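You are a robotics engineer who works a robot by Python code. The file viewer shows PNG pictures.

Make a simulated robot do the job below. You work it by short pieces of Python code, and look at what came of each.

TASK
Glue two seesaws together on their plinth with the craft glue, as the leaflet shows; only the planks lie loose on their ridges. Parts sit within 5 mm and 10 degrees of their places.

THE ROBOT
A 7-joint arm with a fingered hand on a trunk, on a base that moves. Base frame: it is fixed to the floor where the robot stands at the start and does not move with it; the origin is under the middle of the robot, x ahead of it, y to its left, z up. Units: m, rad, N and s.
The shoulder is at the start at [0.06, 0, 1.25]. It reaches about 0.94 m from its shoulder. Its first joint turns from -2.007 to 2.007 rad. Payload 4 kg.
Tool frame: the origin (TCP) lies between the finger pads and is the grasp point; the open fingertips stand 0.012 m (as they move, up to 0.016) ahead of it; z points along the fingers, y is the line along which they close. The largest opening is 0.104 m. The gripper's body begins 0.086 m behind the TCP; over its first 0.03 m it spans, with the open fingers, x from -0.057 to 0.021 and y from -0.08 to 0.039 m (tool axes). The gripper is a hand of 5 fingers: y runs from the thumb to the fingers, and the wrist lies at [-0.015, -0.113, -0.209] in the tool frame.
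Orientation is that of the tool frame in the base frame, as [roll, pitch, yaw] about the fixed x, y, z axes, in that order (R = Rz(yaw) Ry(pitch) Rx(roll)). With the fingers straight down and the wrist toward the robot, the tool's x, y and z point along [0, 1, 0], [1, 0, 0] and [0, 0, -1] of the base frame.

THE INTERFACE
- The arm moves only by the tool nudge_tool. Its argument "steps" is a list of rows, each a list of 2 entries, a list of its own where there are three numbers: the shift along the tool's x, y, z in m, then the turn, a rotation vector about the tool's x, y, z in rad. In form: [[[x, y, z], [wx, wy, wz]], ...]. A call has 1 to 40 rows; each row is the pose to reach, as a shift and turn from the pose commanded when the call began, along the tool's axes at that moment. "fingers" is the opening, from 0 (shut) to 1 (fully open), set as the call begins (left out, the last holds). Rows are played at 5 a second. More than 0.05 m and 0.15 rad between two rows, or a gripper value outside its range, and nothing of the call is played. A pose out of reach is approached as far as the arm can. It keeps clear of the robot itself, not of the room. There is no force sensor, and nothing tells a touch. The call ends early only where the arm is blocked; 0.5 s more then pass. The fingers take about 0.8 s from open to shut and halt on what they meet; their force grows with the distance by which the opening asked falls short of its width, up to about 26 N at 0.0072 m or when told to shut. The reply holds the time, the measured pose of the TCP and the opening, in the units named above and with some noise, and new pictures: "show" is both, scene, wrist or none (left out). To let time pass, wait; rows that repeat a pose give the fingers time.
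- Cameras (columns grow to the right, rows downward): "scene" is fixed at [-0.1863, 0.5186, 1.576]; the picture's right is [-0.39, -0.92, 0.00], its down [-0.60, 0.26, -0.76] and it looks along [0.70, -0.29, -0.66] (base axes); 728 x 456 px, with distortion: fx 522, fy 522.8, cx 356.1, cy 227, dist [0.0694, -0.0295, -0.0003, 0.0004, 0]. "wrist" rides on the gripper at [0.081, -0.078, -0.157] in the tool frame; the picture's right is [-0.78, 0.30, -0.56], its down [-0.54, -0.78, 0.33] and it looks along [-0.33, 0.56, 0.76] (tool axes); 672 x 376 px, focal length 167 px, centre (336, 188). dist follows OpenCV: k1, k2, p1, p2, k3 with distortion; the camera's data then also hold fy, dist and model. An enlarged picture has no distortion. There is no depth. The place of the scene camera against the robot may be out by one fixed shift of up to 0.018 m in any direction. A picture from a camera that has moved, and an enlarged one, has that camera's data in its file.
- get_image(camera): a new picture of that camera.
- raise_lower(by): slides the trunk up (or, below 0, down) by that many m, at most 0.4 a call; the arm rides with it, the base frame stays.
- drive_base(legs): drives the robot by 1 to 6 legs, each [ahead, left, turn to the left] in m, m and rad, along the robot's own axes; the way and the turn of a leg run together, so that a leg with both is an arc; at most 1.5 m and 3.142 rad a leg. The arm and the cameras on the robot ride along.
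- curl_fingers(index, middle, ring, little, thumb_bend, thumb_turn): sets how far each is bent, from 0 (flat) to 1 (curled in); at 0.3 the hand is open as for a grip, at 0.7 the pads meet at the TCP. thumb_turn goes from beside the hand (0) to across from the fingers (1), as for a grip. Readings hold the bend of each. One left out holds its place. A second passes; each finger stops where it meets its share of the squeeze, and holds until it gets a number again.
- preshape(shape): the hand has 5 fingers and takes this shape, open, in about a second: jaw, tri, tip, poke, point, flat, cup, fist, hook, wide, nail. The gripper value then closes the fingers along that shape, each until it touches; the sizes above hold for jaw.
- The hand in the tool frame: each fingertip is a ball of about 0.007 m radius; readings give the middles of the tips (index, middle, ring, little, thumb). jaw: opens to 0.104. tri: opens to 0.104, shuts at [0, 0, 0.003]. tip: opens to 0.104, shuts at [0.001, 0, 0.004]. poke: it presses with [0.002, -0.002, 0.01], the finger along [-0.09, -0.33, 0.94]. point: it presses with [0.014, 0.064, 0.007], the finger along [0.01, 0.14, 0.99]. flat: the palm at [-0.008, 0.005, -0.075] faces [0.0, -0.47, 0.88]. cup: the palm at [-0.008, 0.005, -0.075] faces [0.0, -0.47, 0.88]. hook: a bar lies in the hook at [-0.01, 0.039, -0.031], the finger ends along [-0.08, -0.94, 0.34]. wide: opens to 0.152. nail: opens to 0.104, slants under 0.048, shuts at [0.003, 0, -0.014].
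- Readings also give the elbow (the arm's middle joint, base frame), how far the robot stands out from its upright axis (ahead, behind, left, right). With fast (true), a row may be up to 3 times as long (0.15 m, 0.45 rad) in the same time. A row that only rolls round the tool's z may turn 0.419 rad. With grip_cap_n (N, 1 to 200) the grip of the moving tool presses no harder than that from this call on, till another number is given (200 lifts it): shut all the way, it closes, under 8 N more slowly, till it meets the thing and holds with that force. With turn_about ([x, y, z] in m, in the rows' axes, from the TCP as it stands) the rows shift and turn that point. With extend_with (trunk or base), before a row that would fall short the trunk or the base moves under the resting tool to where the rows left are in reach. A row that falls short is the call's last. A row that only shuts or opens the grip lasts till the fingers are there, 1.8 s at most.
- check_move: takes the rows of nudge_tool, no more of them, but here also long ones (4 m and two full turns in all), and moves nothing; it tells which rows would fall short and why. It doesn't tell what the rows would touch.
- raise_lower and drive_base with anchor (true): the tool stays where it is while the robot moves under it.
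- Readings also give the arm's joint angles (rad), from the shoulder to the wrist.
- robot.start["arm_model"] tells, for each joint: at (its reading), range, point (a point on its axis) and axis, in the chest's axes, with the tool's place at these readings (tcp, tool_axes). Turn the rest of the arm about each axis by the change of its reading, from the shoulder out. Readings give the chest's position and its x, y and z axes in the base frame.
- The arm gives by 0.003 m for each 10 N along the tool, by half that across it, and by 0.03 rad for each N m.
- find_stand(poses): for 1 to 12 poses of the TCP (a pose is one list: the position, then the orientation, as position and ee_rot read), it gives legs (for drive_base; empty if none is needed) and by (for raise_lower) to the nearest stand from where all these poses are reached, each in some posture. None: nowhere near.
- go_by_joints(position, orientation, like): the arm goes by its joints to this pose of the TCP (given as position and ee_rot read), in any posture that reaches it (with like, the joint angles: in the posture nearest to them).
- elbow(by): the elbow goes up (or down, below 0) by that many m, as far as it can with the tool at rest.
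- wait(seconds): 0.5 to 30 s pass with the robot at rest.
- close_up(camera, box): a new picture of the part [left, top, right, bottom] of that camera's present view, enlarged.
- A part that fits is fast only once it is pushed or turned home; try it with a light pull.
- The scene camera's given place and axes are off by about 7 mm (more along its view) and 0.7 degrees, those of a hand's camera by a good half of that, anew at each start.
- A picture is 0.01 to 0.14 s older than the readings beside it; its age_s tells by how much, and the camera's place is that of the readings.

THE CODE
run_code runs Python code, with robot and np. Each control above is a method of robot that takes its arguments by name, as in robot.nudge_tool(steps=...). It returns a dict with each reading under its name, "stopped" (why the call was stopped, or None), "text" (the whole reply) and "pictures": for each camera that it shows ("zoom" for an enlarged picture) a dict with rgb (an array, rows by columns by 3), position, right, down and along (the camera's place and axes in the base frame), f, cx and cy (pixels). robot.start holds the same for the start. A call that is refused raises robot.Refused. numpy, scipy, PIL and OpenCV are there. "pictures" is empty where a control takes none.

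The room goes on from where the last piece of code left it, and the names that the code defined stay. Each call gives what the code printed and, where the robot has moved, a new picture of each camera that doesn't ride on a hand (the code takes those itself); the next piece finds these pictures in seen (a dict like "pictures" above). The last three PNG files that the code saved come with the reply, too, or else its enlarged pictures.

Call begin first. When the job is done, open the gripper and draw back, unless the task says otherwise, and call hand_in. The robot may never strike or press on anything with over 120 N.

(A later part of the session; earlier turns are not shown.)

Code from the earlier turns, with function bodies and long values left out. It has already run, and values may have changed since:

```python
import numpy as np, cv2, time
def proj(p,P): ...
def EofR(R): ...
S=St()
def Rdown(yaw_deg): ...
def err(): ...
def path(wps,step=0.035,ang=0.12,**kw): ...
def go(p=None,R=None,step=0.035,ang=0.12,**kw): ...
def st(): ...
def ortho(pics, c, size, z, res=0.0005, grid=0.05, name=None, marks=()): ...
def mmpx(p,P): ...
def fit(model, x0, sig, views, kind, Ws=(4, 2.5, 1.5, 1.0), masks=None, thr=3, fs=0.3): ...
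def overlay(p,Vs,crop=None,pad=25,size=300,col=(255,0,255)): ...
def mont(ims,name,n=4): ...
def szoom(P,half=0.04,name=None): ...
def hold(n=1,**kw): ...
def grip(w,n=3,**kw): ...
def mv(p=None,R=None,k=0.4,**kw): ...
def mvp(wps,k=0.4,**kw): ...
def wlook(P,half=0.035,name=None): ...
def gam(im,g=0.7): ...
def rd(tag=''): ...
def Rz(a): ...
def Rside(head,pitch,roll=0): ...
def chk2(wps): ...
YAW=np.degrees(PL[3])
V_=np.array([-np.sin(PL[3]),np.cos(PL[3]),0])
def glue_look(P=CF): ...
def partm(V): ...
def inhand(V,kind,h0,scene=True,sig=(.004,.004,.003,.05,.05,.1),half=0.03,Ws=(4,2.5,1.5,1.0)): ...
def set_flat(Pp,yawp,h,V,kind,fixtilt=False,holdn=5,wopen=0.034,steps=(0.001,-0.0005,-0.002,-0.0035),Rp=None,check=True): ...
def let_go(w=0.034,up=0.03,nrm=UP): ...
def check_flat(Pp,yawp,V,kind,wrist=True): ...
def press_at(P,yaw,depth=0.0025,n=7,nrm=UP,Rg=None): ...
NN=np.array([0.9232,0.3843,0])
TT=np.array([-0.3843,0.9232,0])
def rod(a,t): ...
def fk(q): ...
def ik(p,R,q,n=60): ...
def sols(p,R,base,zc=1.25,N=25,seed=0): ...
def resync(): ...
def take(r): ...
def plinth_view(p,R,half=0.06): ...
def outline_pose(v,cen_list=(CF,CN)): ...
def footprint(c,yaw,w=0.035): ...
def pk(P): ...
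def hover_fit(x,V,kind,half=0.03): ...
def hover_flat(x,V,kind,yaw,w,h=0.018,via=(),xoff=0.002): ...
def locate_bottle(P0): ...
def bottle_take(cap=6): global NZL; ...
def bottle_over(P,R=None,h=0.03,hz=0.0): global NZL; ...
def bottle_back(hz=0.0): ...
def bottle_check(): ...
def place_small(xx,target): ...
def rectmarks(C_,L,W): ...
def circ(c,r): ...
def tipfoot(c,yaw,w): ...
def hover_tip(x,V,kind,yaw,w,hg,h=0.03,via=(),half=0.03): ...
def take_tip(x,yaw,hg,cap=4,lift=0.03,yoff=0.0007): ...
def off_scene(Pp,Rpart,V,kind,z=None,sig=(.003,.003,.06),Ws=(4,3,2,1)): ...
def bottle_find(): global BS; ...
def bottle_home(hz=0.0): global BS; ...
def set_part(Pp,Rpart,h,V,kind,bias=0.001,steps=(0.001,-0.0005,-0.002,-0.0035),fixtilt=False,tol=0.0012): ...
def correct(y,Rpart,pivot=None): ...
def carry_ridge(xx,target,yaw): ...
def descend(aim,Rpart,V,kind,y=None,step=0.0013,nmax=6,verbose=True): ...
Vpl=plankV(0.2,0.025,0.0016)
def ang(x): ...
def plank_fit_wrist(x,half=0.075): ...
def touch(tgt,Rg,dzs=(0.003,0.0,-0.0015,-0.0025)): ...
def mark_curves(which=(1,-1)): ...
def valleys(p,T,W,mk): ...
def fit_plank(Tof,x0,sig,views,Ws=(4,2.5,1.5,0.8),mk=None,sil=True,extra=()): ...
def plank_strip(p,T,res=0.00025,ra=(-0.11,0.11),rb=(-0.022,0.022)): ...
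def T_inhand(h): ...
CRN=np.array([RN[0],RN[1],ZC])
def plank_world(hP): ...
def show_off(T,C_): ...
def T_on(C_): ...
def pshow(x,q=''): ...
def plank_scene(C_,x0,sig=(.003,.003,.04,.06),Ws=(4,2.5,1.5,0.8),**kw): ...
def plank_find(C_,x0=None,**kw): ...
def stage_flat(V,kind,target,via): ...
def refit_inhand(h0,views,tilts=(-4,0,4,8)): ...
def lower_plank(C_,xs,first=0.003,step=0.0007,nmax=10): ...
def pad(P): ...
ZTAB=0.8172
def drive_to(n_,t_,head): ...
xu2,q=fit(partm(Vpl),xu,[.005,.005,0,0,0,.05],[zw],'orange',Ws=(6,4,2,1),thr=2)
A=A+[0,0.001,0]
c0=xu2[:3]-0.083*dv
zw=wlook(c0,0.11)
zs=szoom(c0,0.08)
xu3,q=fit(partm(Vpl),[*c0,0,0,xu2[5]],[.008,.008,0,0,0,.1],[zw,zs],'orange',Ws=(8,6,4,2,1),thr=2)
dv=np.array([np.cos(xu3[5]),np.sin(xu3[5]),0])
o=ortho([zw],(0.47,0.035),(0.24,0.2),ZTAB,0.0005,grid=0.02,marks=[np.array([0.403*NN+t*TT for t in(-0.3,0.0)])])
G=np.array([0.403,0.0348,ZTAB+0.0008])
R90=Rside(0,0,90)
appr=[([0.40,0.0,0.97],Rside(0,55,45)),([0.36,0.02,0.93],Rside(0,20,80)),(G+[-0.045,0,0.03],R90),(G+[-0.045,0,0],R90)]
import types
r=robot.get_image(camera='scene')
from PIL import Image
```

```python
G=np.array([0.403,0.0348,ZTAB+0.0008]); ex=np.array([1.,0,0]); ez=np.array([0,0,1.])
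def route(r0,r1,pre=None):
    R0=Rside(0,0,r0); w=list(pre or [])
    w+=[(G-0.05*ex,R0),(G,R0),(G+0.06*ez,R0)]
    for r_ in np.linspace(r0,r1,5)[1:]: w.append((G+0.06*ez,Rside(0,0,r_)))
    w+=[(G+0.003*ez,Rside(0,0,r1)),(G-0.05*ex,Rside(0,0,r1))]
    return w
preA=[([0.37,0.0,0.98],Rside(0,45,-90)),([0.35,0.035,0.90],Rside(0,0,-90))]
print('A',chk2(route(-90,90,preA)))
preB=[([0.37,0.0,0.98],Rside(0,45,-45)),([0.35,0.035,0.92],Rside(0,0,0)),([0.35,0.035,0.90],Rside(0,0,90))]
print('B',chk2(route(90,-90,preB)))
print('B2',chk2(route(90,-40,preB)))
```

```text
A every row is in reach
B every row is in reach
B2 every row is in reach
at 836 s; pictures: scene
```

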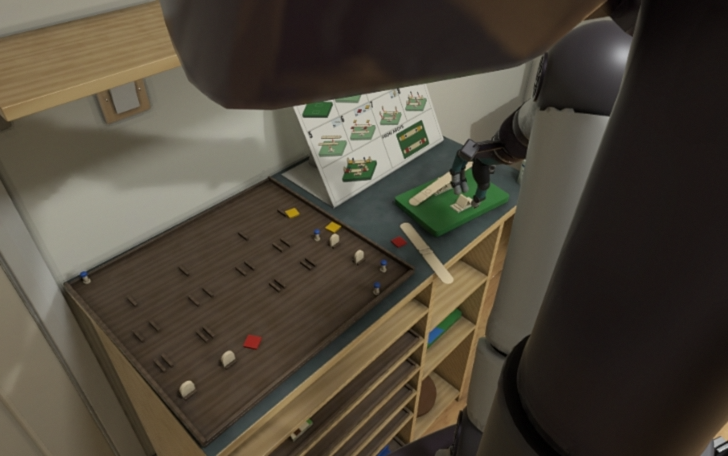

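```python
R90=Rside(0,0,90)
G=np.array([0.401,0.0348,ZTAB+0.0008])
mvp(preB+[(G-0.05*ex+0.0*ez,R90,0.03)],step=0.04,ang=0.14); mv(); rd(); st()
zw=wlook(G+[0.02,0,0],0.06); zs=szoom(G+[0.03,0,0],0.08)
xpl=np.array([0.4897,0.0345,ZTAB,0,0,0.])
mont([overlay(zw,partm(Vpl)(xpl),size=600),overlay(zs,partm(Vpl)(xpl),size=600)],'m.png',2)
mont([gam(zw['rgb']),gam(zs['rgb'])],'n.png',2)
```

```text
t 844.2 cmdz 0.8184 err [-0.4  0.2  0.2] [ 0.  0. -0.] w 0.0309 idx [ 9.  22.7  3.9] th [  0.7 -23.7   2.3]
t 844.2 p [0.3497, 0.0354, 0.8186] w 0.0309 err mm [-0.4  0.2  0.2] deg [ 0.01  0.04 -0.05] 
  q [1.833, 1.415, 0.895, 2.225, -0.115, -0.36, 1.641] elbow [-0.1142, -0.0722, 1.1388] trunk [-0.664, 0.326] base [-0.0904, 0.2646, 0.007]
at 844 s; pictures: scene, m.png, n.png
```

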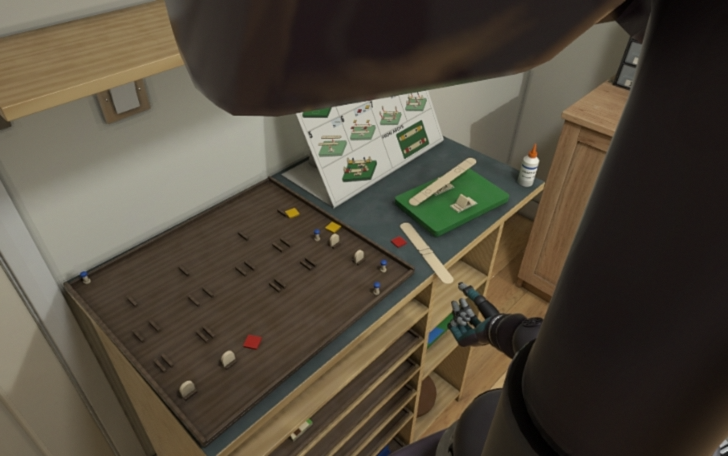

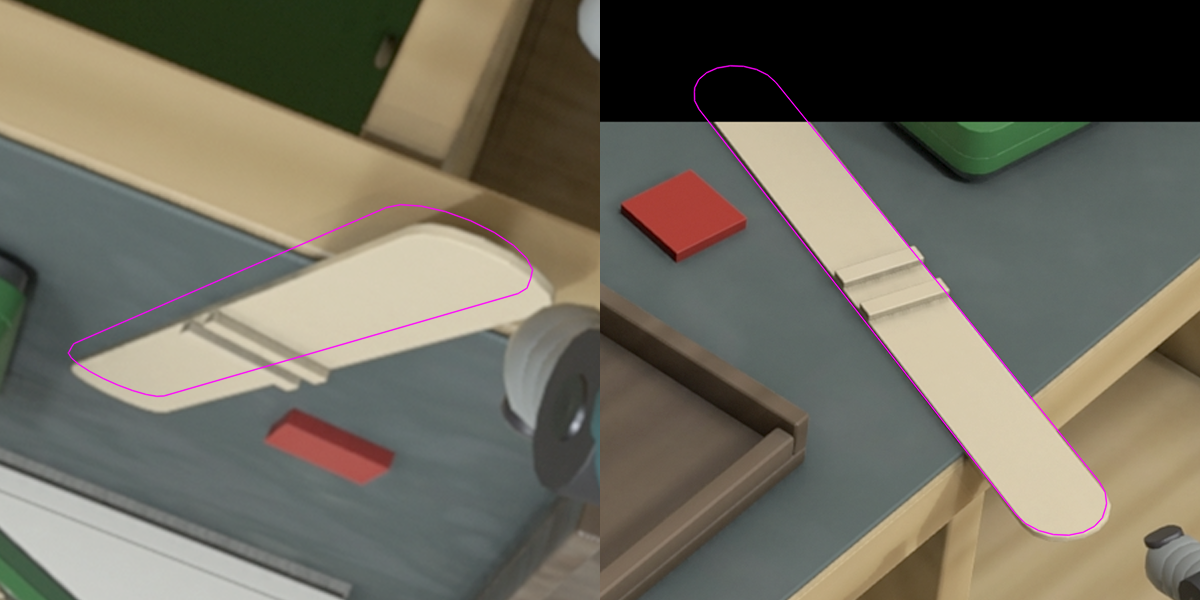

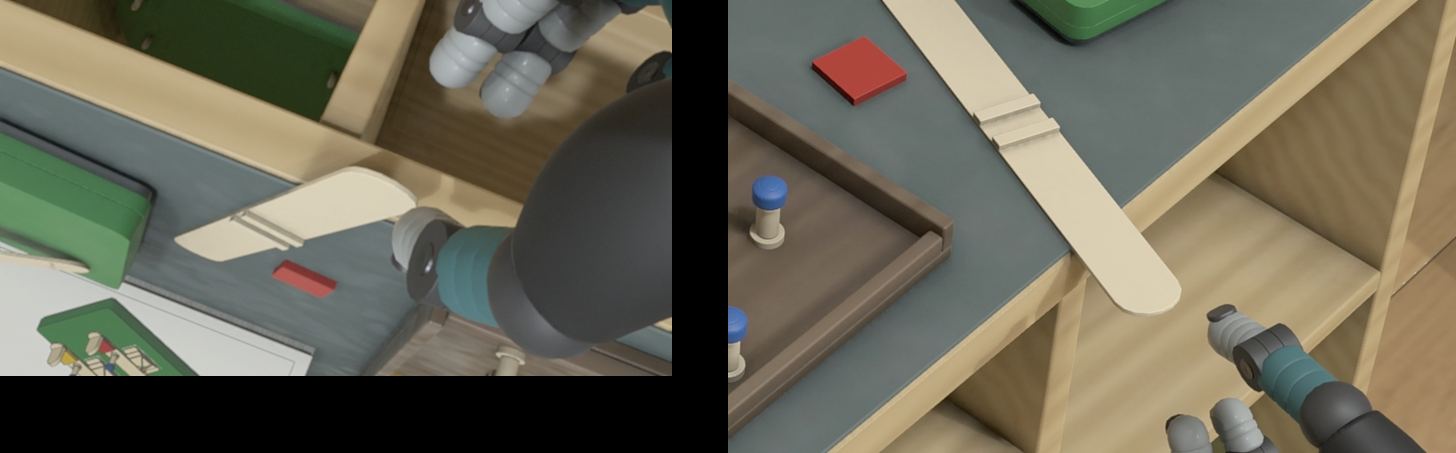

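```python
x1,q=fit(partm(Vpl),xpl,[.006,.006,.004,0,0,.03],[zw],'orange',Ws=(10,7,4,2,1),thr=2); print(x1,q)
x2,q=fit(partm(Vpl),xpl,[.006,.006,0,0,0,.03],[zs],'orange',Ws=(4,2,1),thr=2); print(x2,q)
def balls(z,name=None):
    im=gam(z['rgb']).copy()
    for f in np.array(S.r['fingertips'])[[0,1,4]]:
        P=S.p+S.R@f; u,v=proj(z,P)[0]; cv2.circle(im,(int(round(u)),int(round(v))),int(7/mmpx(z,P)),(255,0,255),1,cv2.LINE_AA)
    return im
zs2=szoom(G+[-0.04,0,0],0.05)
mont([balls(zw),balls(zs2),overlay(zw,partm(Vpl)(x1),size=450)],'m.png',2)
```

```text
[0.486  0.0367 0.8206 0.     0.     0.0024] [(59, 0.12)]
[ 0.4892  0.0341  0.8172  0.      0.     -0.0052] [(50, 0.19)]
at 844 s; pictures: m.png
```

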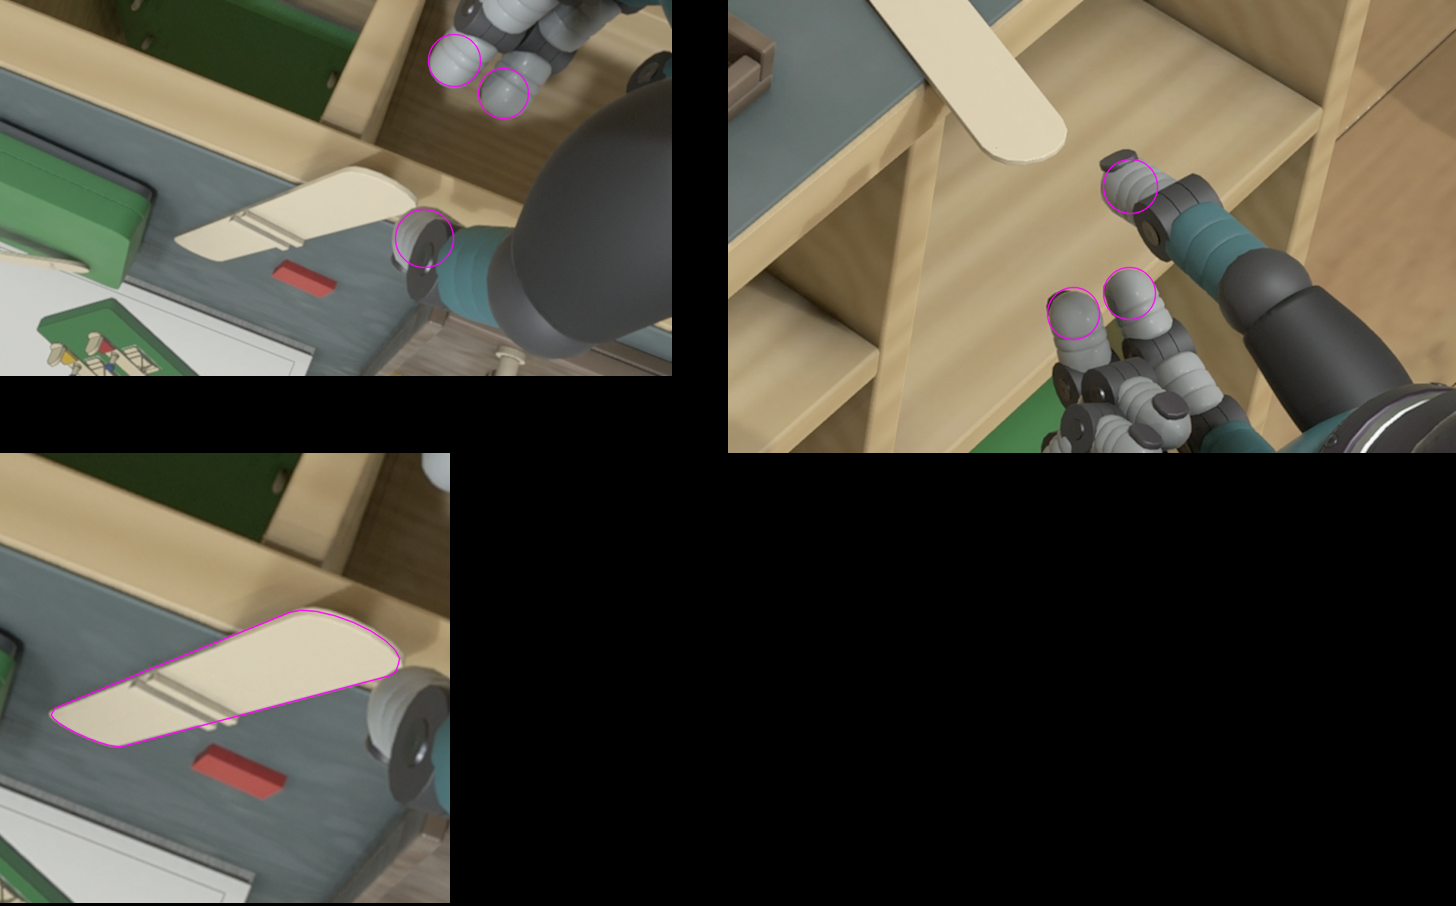

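```python
G=np.array([0.400,0.0352,ZTAB+0.0025])
mv(G,R90,step=0.012); rd()
zw=wlook(G+[0.02,0,0],0.04); zs=szoom(G+[0.01,0,0],0.04)
mont([balls(zw),balls(zs)],'m.png',2)
```

```text
t 845.7 cmdz 0.8199 err [-0.1 -0.1  0.4] [ 0.  -0.1 -0. ] w 0.0309 idx [ 9.  22.7  3.9] th [  0.7 -23.7   2.3]
at 846 s; pictures: scene, m.png
```

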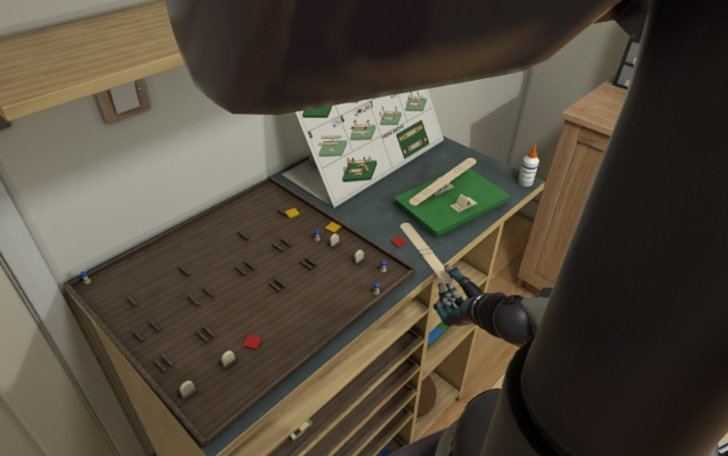

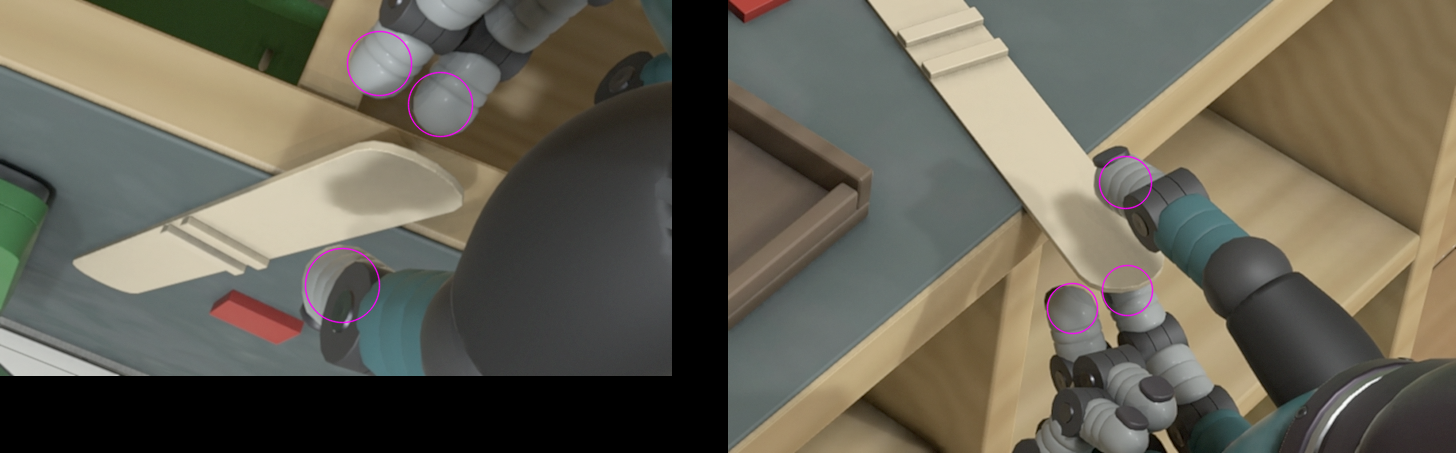

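```python
grip(0.012,2,grip_cap_n=6); rd('near'); za=szoom(G+[0.05,0,0],0.07)
hold(3,fingers=0.0,grip_cap_n=7); rd('shut'); zb=szoom(G+[0.05,0,0],0.07)
go(S.p+[0,0,0.02],step=0.007); rd('up')
zw=wlook(S.p+[0.04,0,0],0.05); zs=szoom(S.p+[0.07,0,0],0.08)
mont([gam(za['rgb']),gam(zb['rgb']),balls(zw),balls(zs)],'m.png',2)
```

```text
near t 847.0 cmdz 0.8199 err [ 0.2 -0.2  0.6] [ 0.  -0.1  0. ] w 0.0122 idx [ 8.2 13.3  3.7] th [ -0.3 -15.9   2.8]
shut t 848.9 cmdz 0.8199 err [ 0.2 -0.2  0.6] [ 0.  -0.2  0. ] w 0.0001 idx [9.1 5.4 4.7] th [ 0.3 -7.   3.4]
up t 850.0 cmdz 0.8399 err [-0.3 -0.5  0.6] [0. 0. 0.] w 0.0001 idx [9.1 5.4 4.7] th [ 0.3 -7.   3.4]
at 850 s; pictures: scene, m.png
```

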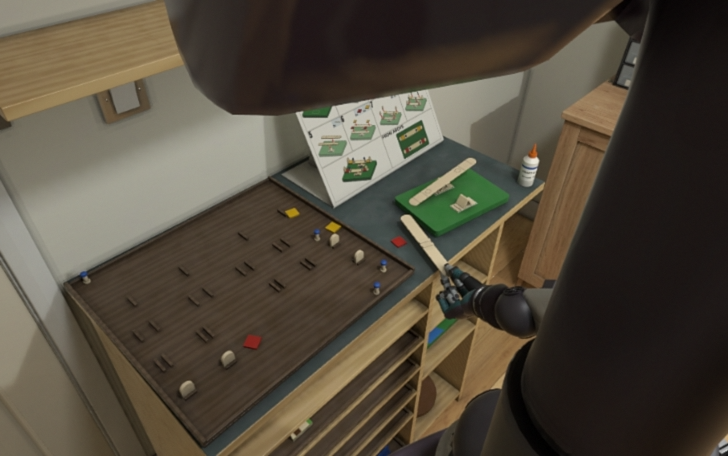

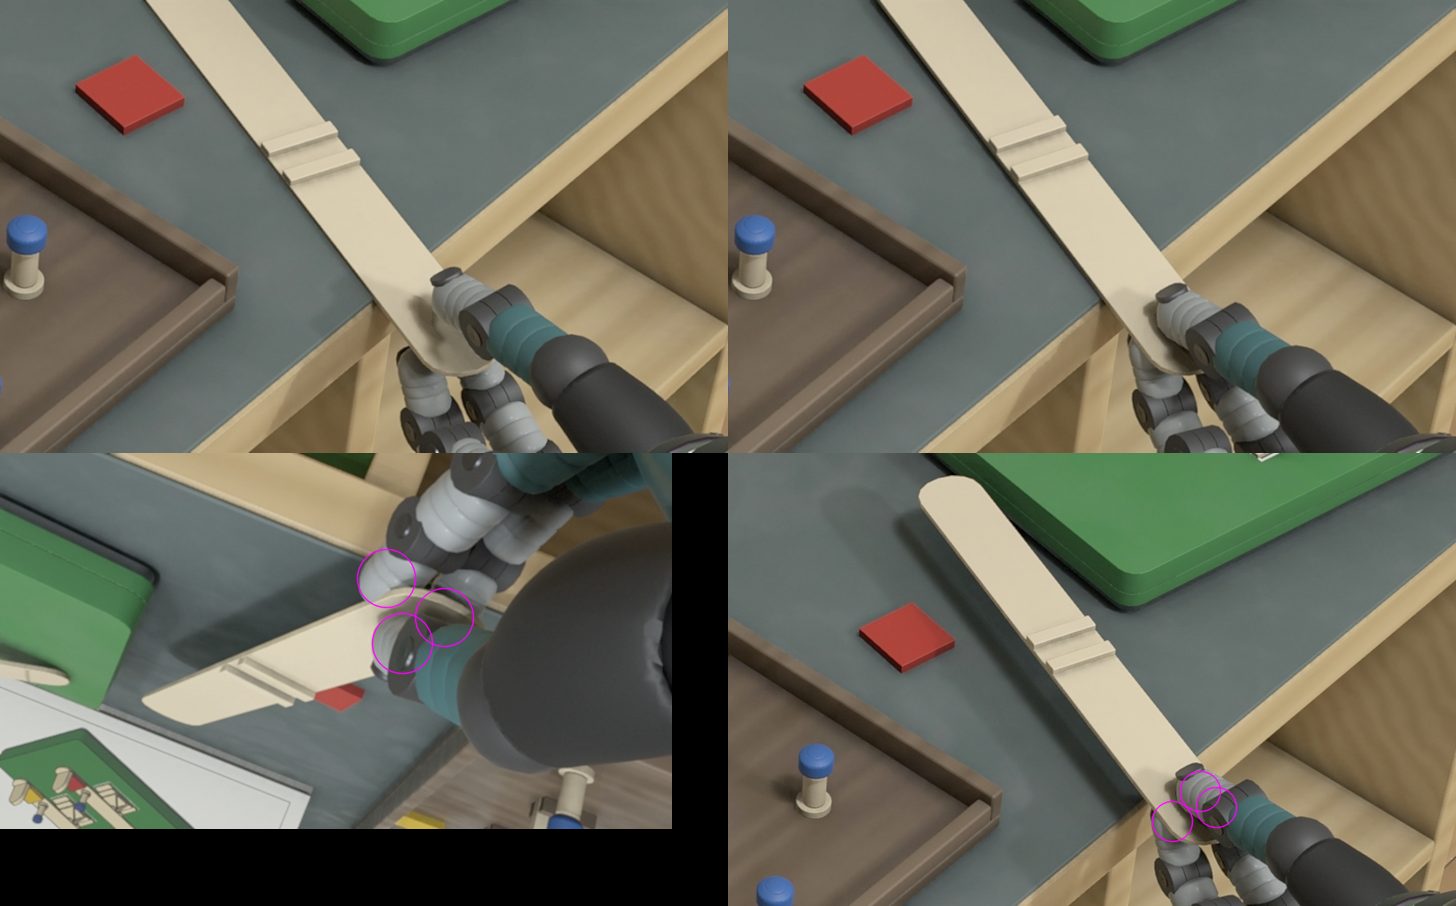

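```python
P1=np.array([0.378,0.0352,0.855])
w=[(P1,R90,0.012)]+[(P1,Rside(0,0,r_)) for r_ in (45,0,-45,-90)]+[(P1-[0,0,0.035],Rside(0,0,-90))]
print(chk2(w))
path(w[:3],ang=0.1); rd(); st()
zw=wlook(S.p+[0.04,0,0],0.05); zs=szoom(S.p+[0.07,0,0],0.08)
mont([balls(zw),balls(zs)],'m.png',2)
```

```text
every row is in reach
 t 854.3 cmdz 0.8550 err [0.6 0.3 0.5] [ 0.1 -0.2 -0.1] w 0.0001 idx [9.1 5.4 4.7] th [ 0.3 -6.8  3.2]
t 854.3 p [0.3786, 0.0355, 0.8555] w 0.0001 err mm [0.6 0.3 0.5] deg [ 0.13 -0.24 -0.08] 
  q [1.175, 1.482, 0.487, 2.15, -0.428, -1.796, 0.939] elbow [0.1075, -0.0565, 1.1161] trunk [-0.664, 0.326] base [-0.0904, 0.2646, 0.007]
at 854 s; pictures: scene, m.png
```

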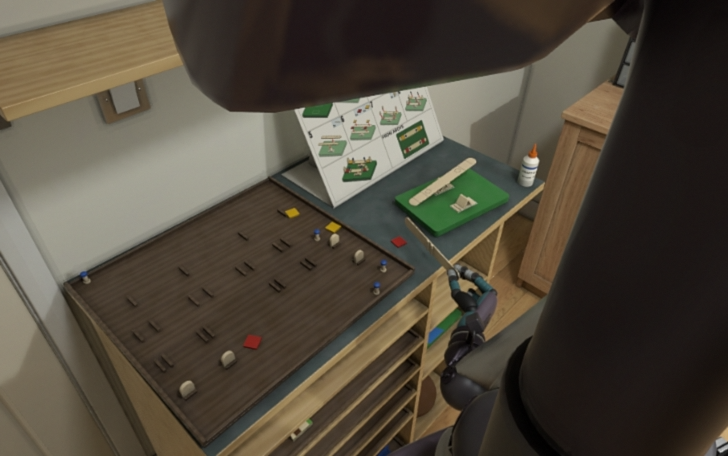

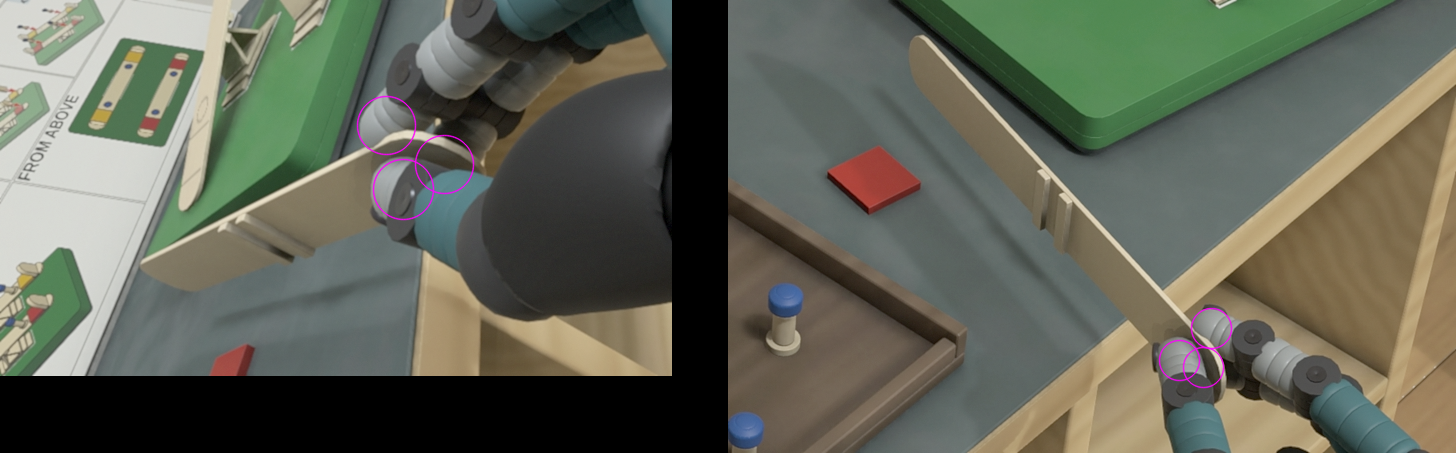

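```python
path(w[3:5],ang=0.1); rd(); st()
zw=wlook(S.p+[0.04,0,0],0.05); zs=szoom(S.p+[0.08,0,0],0.09)
x0=np.array([*(S.p+[0.088,0,-0.004]),0,0.04,0])
xa,q=fit(partm(Vpl),x0,[.004,.004,.004,.05,.06,.04],[zw,zs],'orange',Ws=(8,5,3,2,1),thr=2); print(xa[:3],np.degrees(xa[3:]),q)
mont([overlay(zw,partm(Vpl)(xa),size=600),overlay(zs,partm(Vpl)(xa),size=600)],'m.png',2)
```

```text
t 858.1 cmdz 0.8550 err [0.7 0.  0.7] [ 0.1 -0.   0.1] w 0.0001 idx [9.1 5.4 4.7] th [ 0.3 -6.8  3.2]
t 858.1 p [0.3787, 0.0352, 0.8557] w 0.0001 err mm [0.7 0.  0.7] deg [ 0.11 -0.05  0.07] 
  q [1.173, 1.51, 0.253, 1.772, -1.269, -2.03, -0.251] elbow [0.1118, -0.0585, 1.0765] trunk [-0.664, 0.326] base [-0.0904, 0.2646, 0.007]
[0.463  0.0335 0.8441] [-2.279   6.5979  0.3665] [(45, 0.13), (51, 0.04)]
at 858 s; pictures: scene, m.png
```

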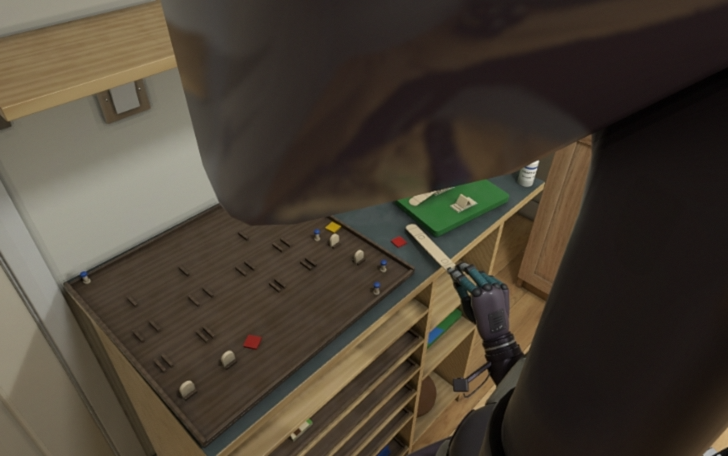

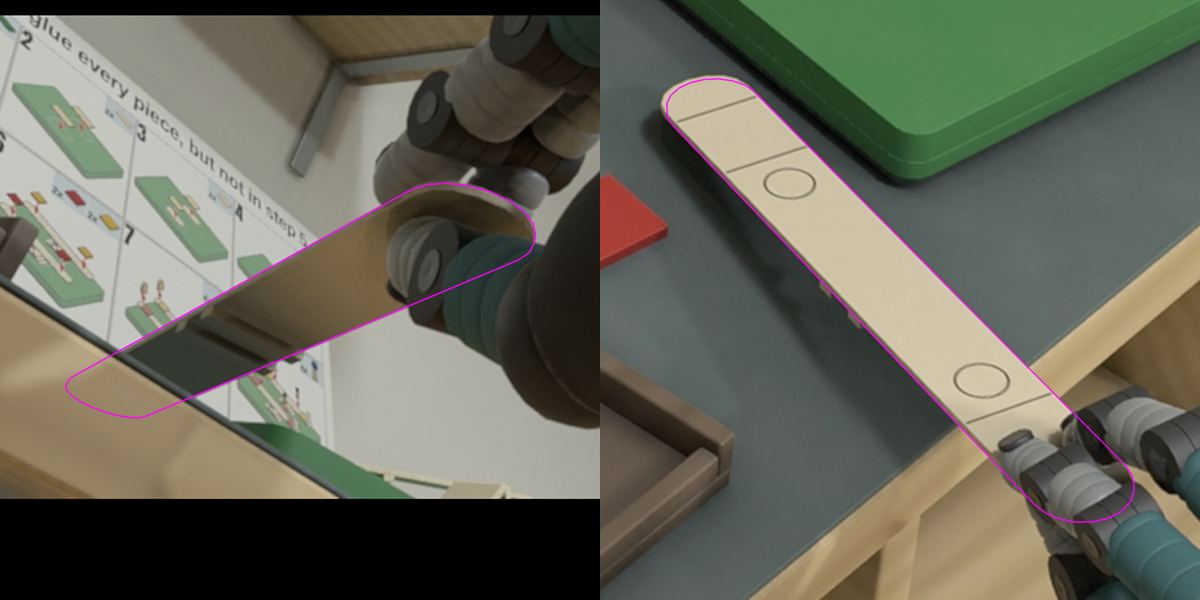

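```python
Rm90=Rside(0,0,-90); P2=np.array([0.382,0.036,0.8215])
print(chk2([(P2,Rm90),(P2-0.05*ex,Rm90)]))
path([(P2+[0,0,0.016],Rm90,0.008),(P2,Rm90,0.004)]); rd(); st()
zs=szoom(S.p+[0.08,0,0],0.09); zw=wlook(S.p+[0.03,0,0],0.04)
x0=np.array([0.467,0.0345,ZTAB+0.003,0,0.0,0])
xa,q=fit(partm(Vpl),x0,[.004,.004,.001,.02,.03,.04],[zs],'orange',Ws=(8,5,3,2,1),thr=2); print(xa[:3],np.degrees(xa[3:]),q)
mont([gam(zw['rgb']),overlay(zs,partm(Vpl)(xa),size=600)],'m.png',2)
```

```text
every row is in reach
 t 860.0 cmdz 0.8215 err [0.5 0.7 0.5] [ 0.1  0.2 -0.1] w 0.0001 idx [9.1 5.4 4.7] th [ 0.3 -6.8  3.2]
t 860.0 p [0.3825, 0.0367, 0.822] w 0.0001 err mm [0.5 0.7 0.5] deg [ 0.11  0.18 -0.1 ] 
  q [1.34, 1.663, 0.41, 1.682, -1.463, -1.843, -0.297] elbow [0.0573, -0.0762, 1.0257] trunk [-0.637, 0.353] base [-0.0905, 0.2646, 0.007]
[0.4694 0.0349 0.8203] [ 0.9212 -2.826   1.8238] [(56, 0.08)]
at 860 s; pictures: scene, m.png
```

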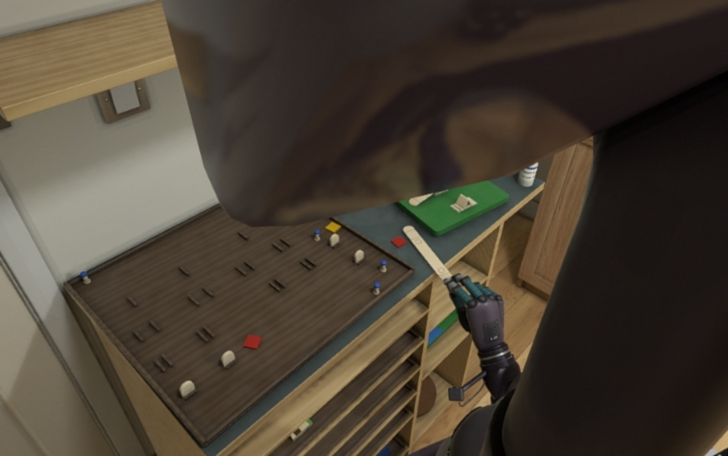

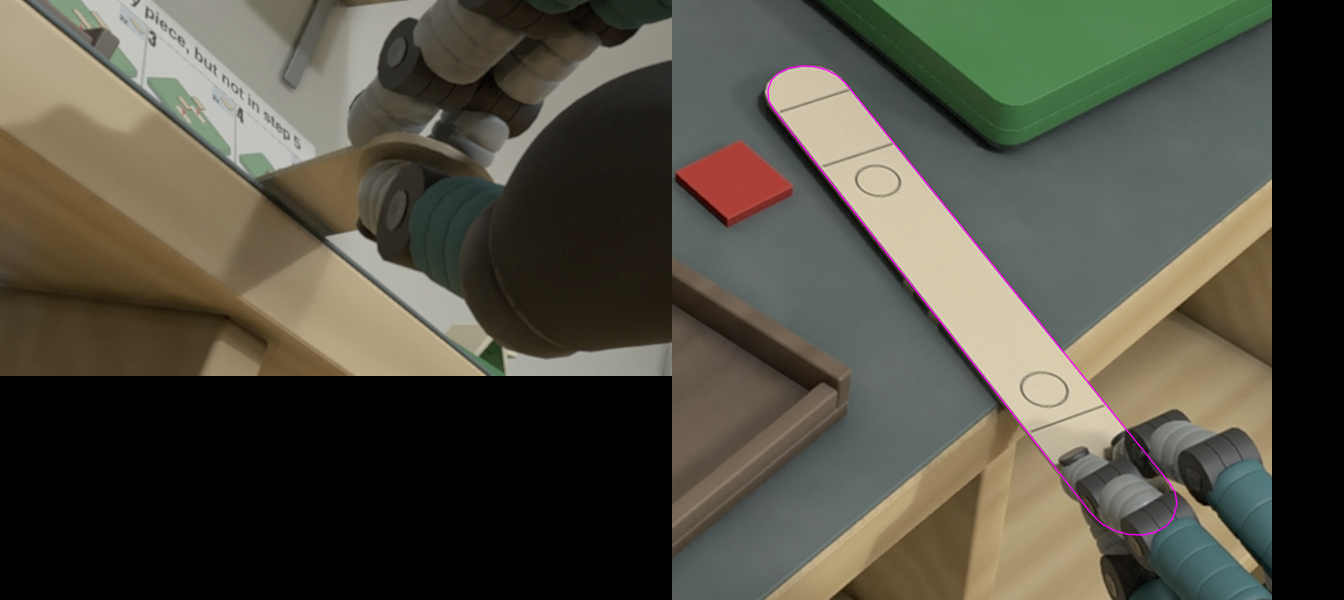

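```python
grip(0.008,2); grip(0.034,3); rd('open')
za=szoom(np.array([0.45,0.035,ZTAB]),0.09)
xb,q=fit(partm(Vpl),xa*[1,1,1,0,0,1],[.004,.004,0,0,0,.04],[za],'orange',Ws=(5,3,2,1),thr=2); print(xb[:3],np.degrees(xb[3:]),q)
assert abs(xb[0]-0.469)<0.005 and q[0][0]>40
mv(S.p-0.045*ex,step=0.012); rd()
zs=szoom(np.array([0.46,0.035,ZTAB]),0.09)
xb,q=fit(partm(Vpl),xb,[.004,.004,0,0,0,.04],[zs],'orange',Ws=(5,3,2,1),thr=2); print(xb[:3],np.degrees(xb[3:]),q)
mont([gam(za['rgb']),overlay(zs,partm(Vpl)(xb),size=600)],'m.png',2)
```

```text
open t 862.8 cmdz 0.8215 err [0.4 0.5 0.6] [ 0.1  0.1 -0. ] w 0.034 idx [ 9.1 24.3  3.2] th [  0.  -24.3   3.5]
[0.4711 0.0351 0.8203] [ 0.     -0.      1.2549] [(55, 0.21)]
 t 864.1 cmdz 0.8215 err [1.1 0.  0.1] [ 0.1  0.1 -0. ] w 0.034 idx [ 9.1 24.3  3.2] th [  0.  -24.3   3.5]
[0.4713 0.0351 0.8203] [ 0.     -0.      1.2663] [(56, 0.22)]
at 864 s; pictures: scene, m.png
```

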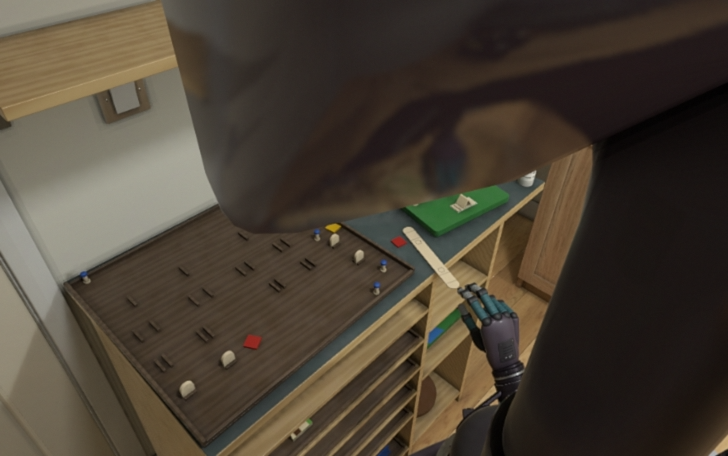

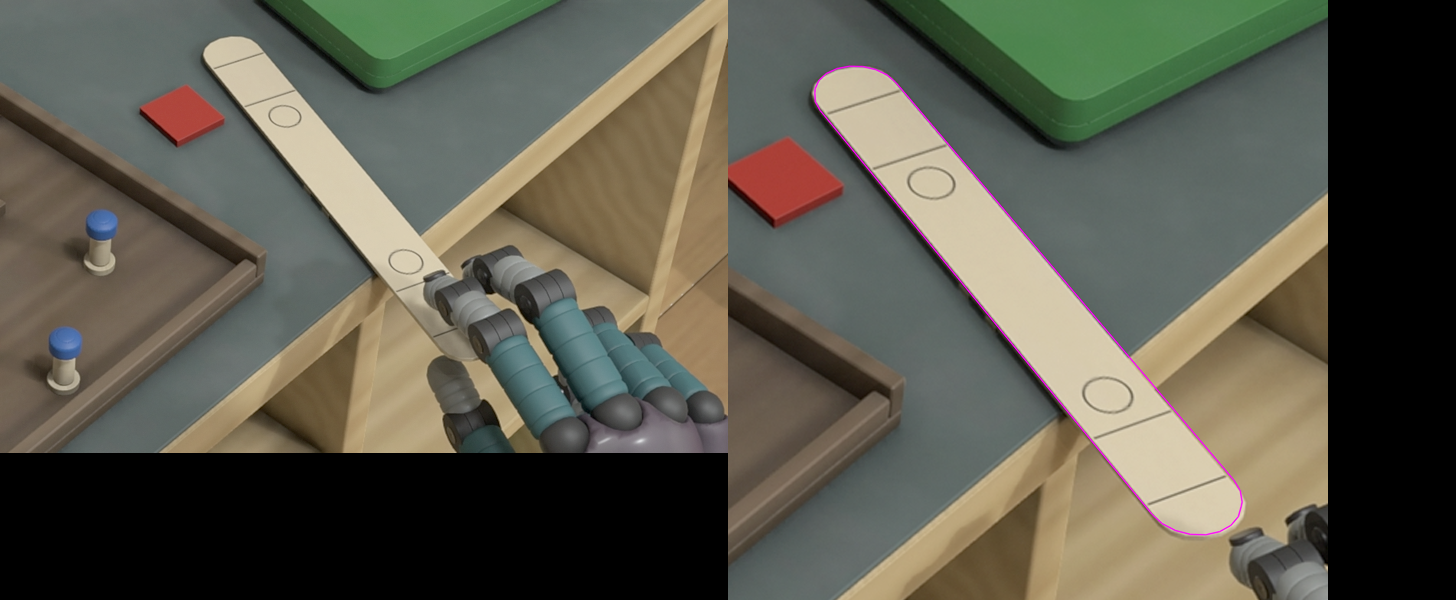

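```python
w=[(np.array([0.315,0.036,0.8215]),Rm90,0.02),(np.array([0.315,0.036,0.93]),Rside(0,15,-90)),(np.array([0.40,0.02,1.0]),Rside(0,60,-90)),(np.array([0.45,0.0,1.0]),Rdown(-20))]
print(chk2(w))
mvp(w,step=0.04,ang=0.14); st()
drive_to(0.088,0.149,22.2); st()
```

```text
every row is in reach
t 868.3 p [0.4505, -0.0001, 1.0011] w 0.0341 err mm [ 0.3 -0.1  0.7] deg [0.01 0.02 0.11] 
  q [0.501, 0.384, -0.103, 1.703, -2.724, -0.454, 2.59] elbow [0.0885, 0.2006, 1.3813] trunk [-0.637, 0.353] base [-0.0905, 0.2646, 0.007]
base n,t 0.08851083 0.14783653000000002 22.058875112536693
t 870.9 p [0.6197, 0.1218, 0.9996] w 0.0341 err mm [0. 0. 0.] deg [0. 0. 0.] 
  q [0.503, 0.384, -0.103, 1.705, -2.723, -0.452, 2.587] elbow [0.2108, 0.1754, 1.381] trunk [-0.638, 0.352] base [0.0249, 0.1705, 0.385]
at 871 s; pictures: scene
```

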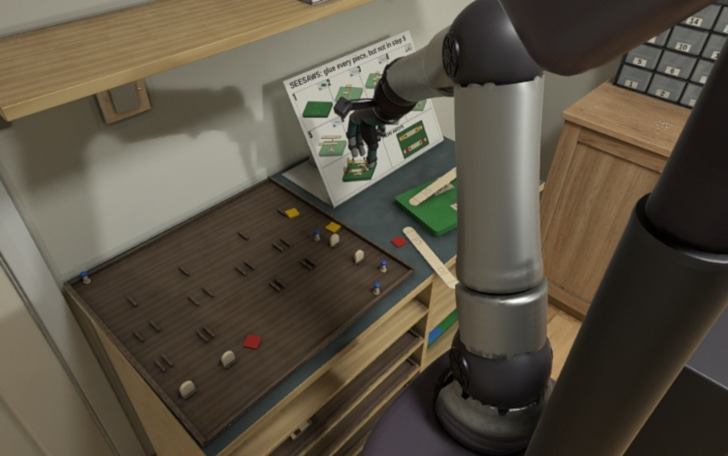

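```python
mv([0.50,0.0,1.0],Rdown(0),step=0.045)
r=robot.elbow(by=-0.2); take(r); st()
GP=np.array([0.403,0.0337,0.8235]); Rp_=Rdown(-89)
PLc=CRN-0.068*V_+[0,0,0.003]
print(chk2([(GP+[0,0,0.1],Rp_),(GP,Rp_),(GP+[0,0,0.12],Rp_),(PLc+[0,0,0.08],Rdown(YAW)),(PLc,Rdown(YAW))]))
```

```text
t 875.2 p [0.5022, -0.001, 0.999] w 0.0341 err mm [0. 0. 0.] deg [0. 0. 0.] 
  q [-0.087, 1.115, -1.749, 1.929, -1.408, -1.522, 1.623] elbow [0.3611, 0.3356, 1.2104] trunk [-0.638, 0.352] base [0.0249, 0.1705, 0.385]
would fall short: row 1, 2, 3, 4 (row 1: joint 7 at its end (1 is at the shoulder); short by 0.024 m and 0.297 rad; another posture of the arm reaches the last pose; with extend_with the robot looks for a place from which the rows are in reach)
at 875 s; pictures: scene
```

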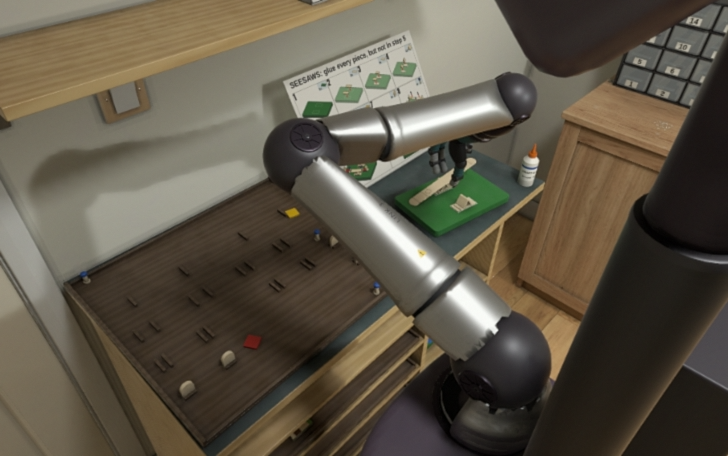

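```python
base=S.r['robot x, y, heading']; print(S.r['chest position'])
for zc in (1.11,1.25):
  for nm,(p,R) in dict(pick=(GP,Rp_),place=(PLc,Rdown(YAW))).items():
    print(zc,nm)
    for m_,q_,e_ in sols(p,R,base,zc=zc,N=30)[:12]: print('  %.2f'%m_,q_.round(2),e_.round(2))
```

```text
[0.0261, 0.1687, 1.0569]
1.11 pick
  0.46 [-0.58  1.72 -1.37  2.19  1.57  0.89  0.4 ] [0.28 0.48 1.06]
  0.46 [-0.31  1.09 -0.95  2.19  0.74  0.24  0.91] [0.32 0.39 1.27]
  0.46 [-0.23  1.   -0.86  2.19  0.24  0.19  1.37] [0.32 0.36 1.3 ]
  0.46 [-0.22  0.99 -0.84  2.19  0.13  0.18  1.47] [0.32 0.36 1.3 ]
  0.46 [-0.28  1.05 -0.92  2.19  0.58  0.21  1.05] [0.32 0.38 1.28]
  0.46 [-0.4   1.21 -1.07  2.19 -2.03 -0.36 -2.54] [0.31 0.42 1.23]
  0.46 [-0.4   1.21 -1.07  2.19 -2.02 -0.36 -2.54] [0.31 0.42 1.23]
  0.46 [-0.36  1.15 -1.01  2.19 -2.17 -0.3  -2.43] [0.31 0.41 1.25]
  0.46 [ 0.04  0.82 -0.54  2.19 -1.01  0.31  2.5 ] [0.32 0.28 1.35]
  0.46 [ 1.02  0.81  0.53  2.19  1.52 -0.99 -0.36] [0.28 0.04 1.35]
  0.46 [ 0.77  0.74  0.26  2.19  1.61 -0.81 -0.36] [0.3  0.1  1.37]
  0.44 [ 0.1   0.79 -0.48  2.19 -1.09  0.35  2.56] [0.32 0.26 1.36]
1.11 place
  0.97 [ 0.99  1.02 -0.33  1.27  1.21  0.85 -1.76] [0.33 0.02 1.29]
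  0.92 [ 0.75  1.15 -0.79  1.27 -1.56 -1.09  1.33] [0.38 0.08 1.25]
  0.90 [ 1.06  1.01 -0.22  1.27  1.1   0.79 -1.73] [0.31 0.01 1.3 ]
  0.88 [ 0.73  1.18 -0.84  1.27 -1.52 -1.12  1.33] [0.38 0.08 1.24]
  0.85 [ 0.7   1.2  -0.89  1.27  1.66  1.15 -1.81] [0.39 0.09 1.24]
  0.68 [ 0.61  1.35 -1.16  1.27 -1.25 -1.33  1.37] [0.41 0.12 1.19]
  0.66 [ 1.3   1.    0.19  1.27  0.68  0.63 -1.53] [ 0.26 -0.04  1.3 ]
  0.38 [ 1.57  1.12  0.69  1.27 -0.07  0.55 -1.08] [ 0.2  -0.1   1.26]
  0.25 [ 1.37  1.02  0.31  1.27 -2.62 -0.6   1.69] [ 0.24 -0.06  1.29]
  0.24 [ 1.71  1.27  1.02  1.27 -0.63  0.62 -0.73] [ 0.16 -0.13  1.21]
  0.24 [ 1.72  2.    2.12  1.27 -1.89  1.33 -0.47] [ 0.15 -0.12  0.96]
  0.23 [ 1.73  1.29  1.05  1.27 -0.69  0.64 -0.7 ] [ 0.16 -0.14  1.21]
1.25 pick
  0.65 [-0.54  1.87 -1.03  2.    1.78  0.64  0.5 ] [0.28 0.46 1.15]
  0.65 [-0.12  1.39 -0.63  2.    0.53  0.    1.33] [0.38 0.36 1.31]
  0.65 [-0.12  1.39 -0.63  2.    0.41  0.    1.45] [0.38 0.36 1.31]
  0.65 [-0.12  1.39 -0.63  2.    0.39  0.    1.47] [0.38 0.36 1.31]
  0.65 [ 0.71  1.2   0.18  2.    1.29 -0.82  0.  ] [0.39 0.09 1.38]
  0.65 [ 0.76  1.21  0.23  2.    1.27 -0.86 -0.02] [0.38 0.07 1.37]
  0.65 [ 0.41  1.19 -0.12  2.    1.39 -0.55  0.1 ] [0.4  0.18 1.38]
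  0.65 [-0.12  1.39 -0.63  2.    0.82  0.    1.04] [0.38 0.36 1.31]
  0.52 [-0.11  1.39 -0.63  2.   -0.63  0.    2.49] [0.38 0.36 1.31]
  0.51 [-0.12  1.4  -0.63  2.   -1.93 -0.01 -2.49] [0.38 0.36 1.31]
  0.46 [ 1.42  1.62  0.86  2.    0.89 -1.55 -0.39] [ 0.26 -0.11  1.23]
  0.28 [-0.84  2.42 -1.26  2.   -1.11 -1.21 -2.39] [0.16 0.41 0.99]
1.25 place
  0.98 [ 0.78  1.46 -0.77  1.14 -1.32 -1.03  1.19] [0.4  0.06 1.29]
  0.95 [ 0.76  1.48 -0.82  1.14  1.87  1.06 -1.94] [0.4  0.07 1.28]
  0.90 [ 1.05  1.31 -0.24  1.14  1.34  0.72 -1.96] [ 0.34 -0.02  1.34]
  0.87 [ 0.71  1.54 -0.95  1.14 -1.16 -1.13  1.23] [0.41 0.08 1.26]
  0.86 [ 1.09  1.3  -0.16  1.14 -1.87 -0.68  1.2 ] [ 0.34 -0.03  1.34]
  0.82 [ 1.13  1.3  -0.09  1.14 -1.95 -0.65  1.22] [ 0.33 -0.04  1.34]
  0.81 [ 1.15  1.3  -0.06  1.14  1.16  0.63 -1.91] [ 0.32 -0.04  1.34]
  0.80 [ 1.15  1.3  -0.06  1.14 -1.98 -0.63  1.23] [ 0.32 -0.04  1.34]
  0.79 [ 1.16  1.3  -0.04  1.14 -2.   -0.62  1.24] [ 0.32 -0.04  1.35]
  0.75 [ 0.64  1.66 -1.16  1.14 -0.98 -1.25  1.3 ] [0.42 0.1  1.22]
  0.57 [ 1.39  1.33  0.36  1.14  0.54  0.46 -1.62] [ 0.26 -0.09  1.33]
  0.42 [ 1.53  1.41  0.64  1.14 -0.05  0.42 -1.24] [ 0.22 -0.12  1.31]
at 875 s; pictures: none, as the robot has not moved
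```

```python
def simj(q0,q1,n=9):
    b=S.r['robot x, y, heading']; c=np.array(S.r['chest position']); Rb_=Rz(b[2])
    for s in np.linspace(0,1,n):
        p,R,P,A=fk(np.array(q0)*(1-s)+np.array(q1)*s); W=lambda v:Rb_@v+c
        cam=p+R@[0.1,-0.078,-0.157]
        print('tcp',W(p).round(2),'n %.2f'%(NN@W(p)),'cam',W(cam).round(2),'wrist',W(P[5]).round(2),'elb',W(P[3]).round(2))
def qfor(p,R,like):
    b=S.r['robot x, y, heading']; c=np.array(S.r['chest position']); Rb_=Rz(b[2])
    return ik(Rb_.T@(np.array(p)-c),Rb_.T@R,like)
r=robot.raise_lower(by=0.12); take(r); st(); print(S.r['chest position'])
qn=S.r['joint angles']
q1,ok=qfor([0.43,0.03,1.05],Rp_,[1.02,0.81,0.53,2.19,1.52,-0.99,-0.36]); print(q1,ok)
simj(qn,q1)
```

```text
t 877.2 p [0.5023, -0.0009, 1.1188] w 0.0341 err mm [0. 0. 0.] deg [0. 0. 0.] 
  q [-0.084, 1.124, -1.745, 1.929, -1.4, -1.525, 1.621] elbow [0.3612, 0.3357, 1.3262] trunk [-0.758, 0.232] base [0.0249, 0.1705, 0.385]
[0.0265, 0.1692, 1.1788]
[ 1.1727  0.3626  0.7368  2.1113  2.0383 -1.0457 -0.9444] True
tcp [0.5  0.   1.12] n 0.46 cam [0.42 0.1  1.28] wrist [ 0.39 -0.02  1.33] elb [0.36 0.33 1.33]
tcp [ 0.57 -0.02  1.11] n 0.52 cam [0.42 0.07 1.22] wrist [ 0.38 -0.05  1.25] elb [0.37 0.28 1.36]
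tcp [ 0.61 -0.06  1.13] n 0.54 cam [0.45 0.05 1.18] wrist [ 0.38 -0.06  1.19] elb [0.36 0.23 1.39]
tcp [ 0.61 -0.12  1.16] n 0.52 cam [0.48 0.04 1.16] wrist [ 0.38 -0.04  1.15] elb [0.34 0.19 1.41]
tcp [ 0.57 -0.17  1.16] n 0.46 cam [0.51 0.03 1.17] wrist [ 0.39 -0.01  1.14] elb [0.31 0.15 1.44]
tcp [ 0.52 -0.19  1.13] n 0.41 cam [0.53 0.01 1.18] wrist [0.4  0.02 1.15] elb [0.28 0.13 1.46]
tcp [ 0.47 -0.16  1.09] n 0.38 cam [0.54 0.01 1.18] wrist [0.41 0.06 1.17] elb [0.24 0.11 1.48]
tcp [ 0.45 -0.08  1.06] n 0.38 cam [0.54 0.05 1.19] wrist [0.42 0.1  1.22] elb [0.21 0.1  1.49]
tcp [0.43 0.03 1.05] n 0.41 cam [0.53 0.11 1.21] wrist [0.41 0.14 1.26] elb [0.17 0.1  1.51]
at 877 s; pictures: scene
```

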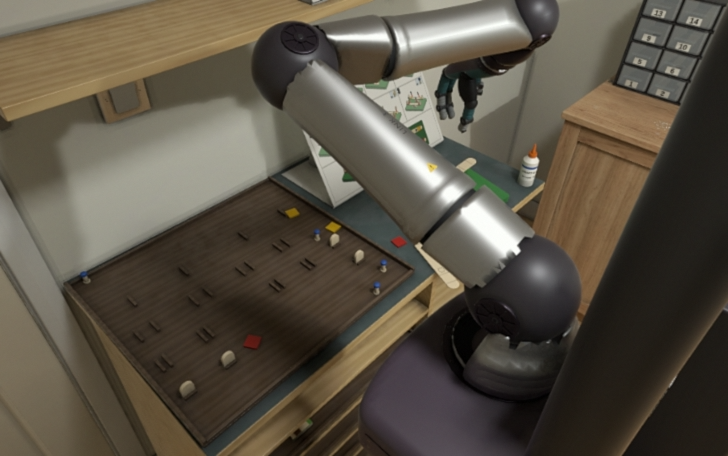

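```python
r=robot.go_by_joints(position=[0.43,0.03,1.05],orientation=[float(a) for a in EofR(Rp_)],like=[float(a) for a in q1]); take(r); st()
print(chk2([(GP+[0,0,0.1],Rp_),(GP,Rp_),(GP+[0,0,0.12],Rp_),(PLc+[0,0,0.08],Rdown(YAW)),(PLc,Rdown(YAW))]))
```

```text
t 882.2 p [0.43, 0.0289, 1.0501] w 0.0341 err mm [0. 0. 0.] deg [0. 0. 0.] 
  q [1.152, 0.351, 0.712, 2.11, 2.053, -1.037, -0.958] elbow [0.1672, 0.107, 1.5069] trunk [-0.758, 0.232] base [0.0249, 0.1705, 0.385]
every row is in reach
at 882 s; pictures: scene
```

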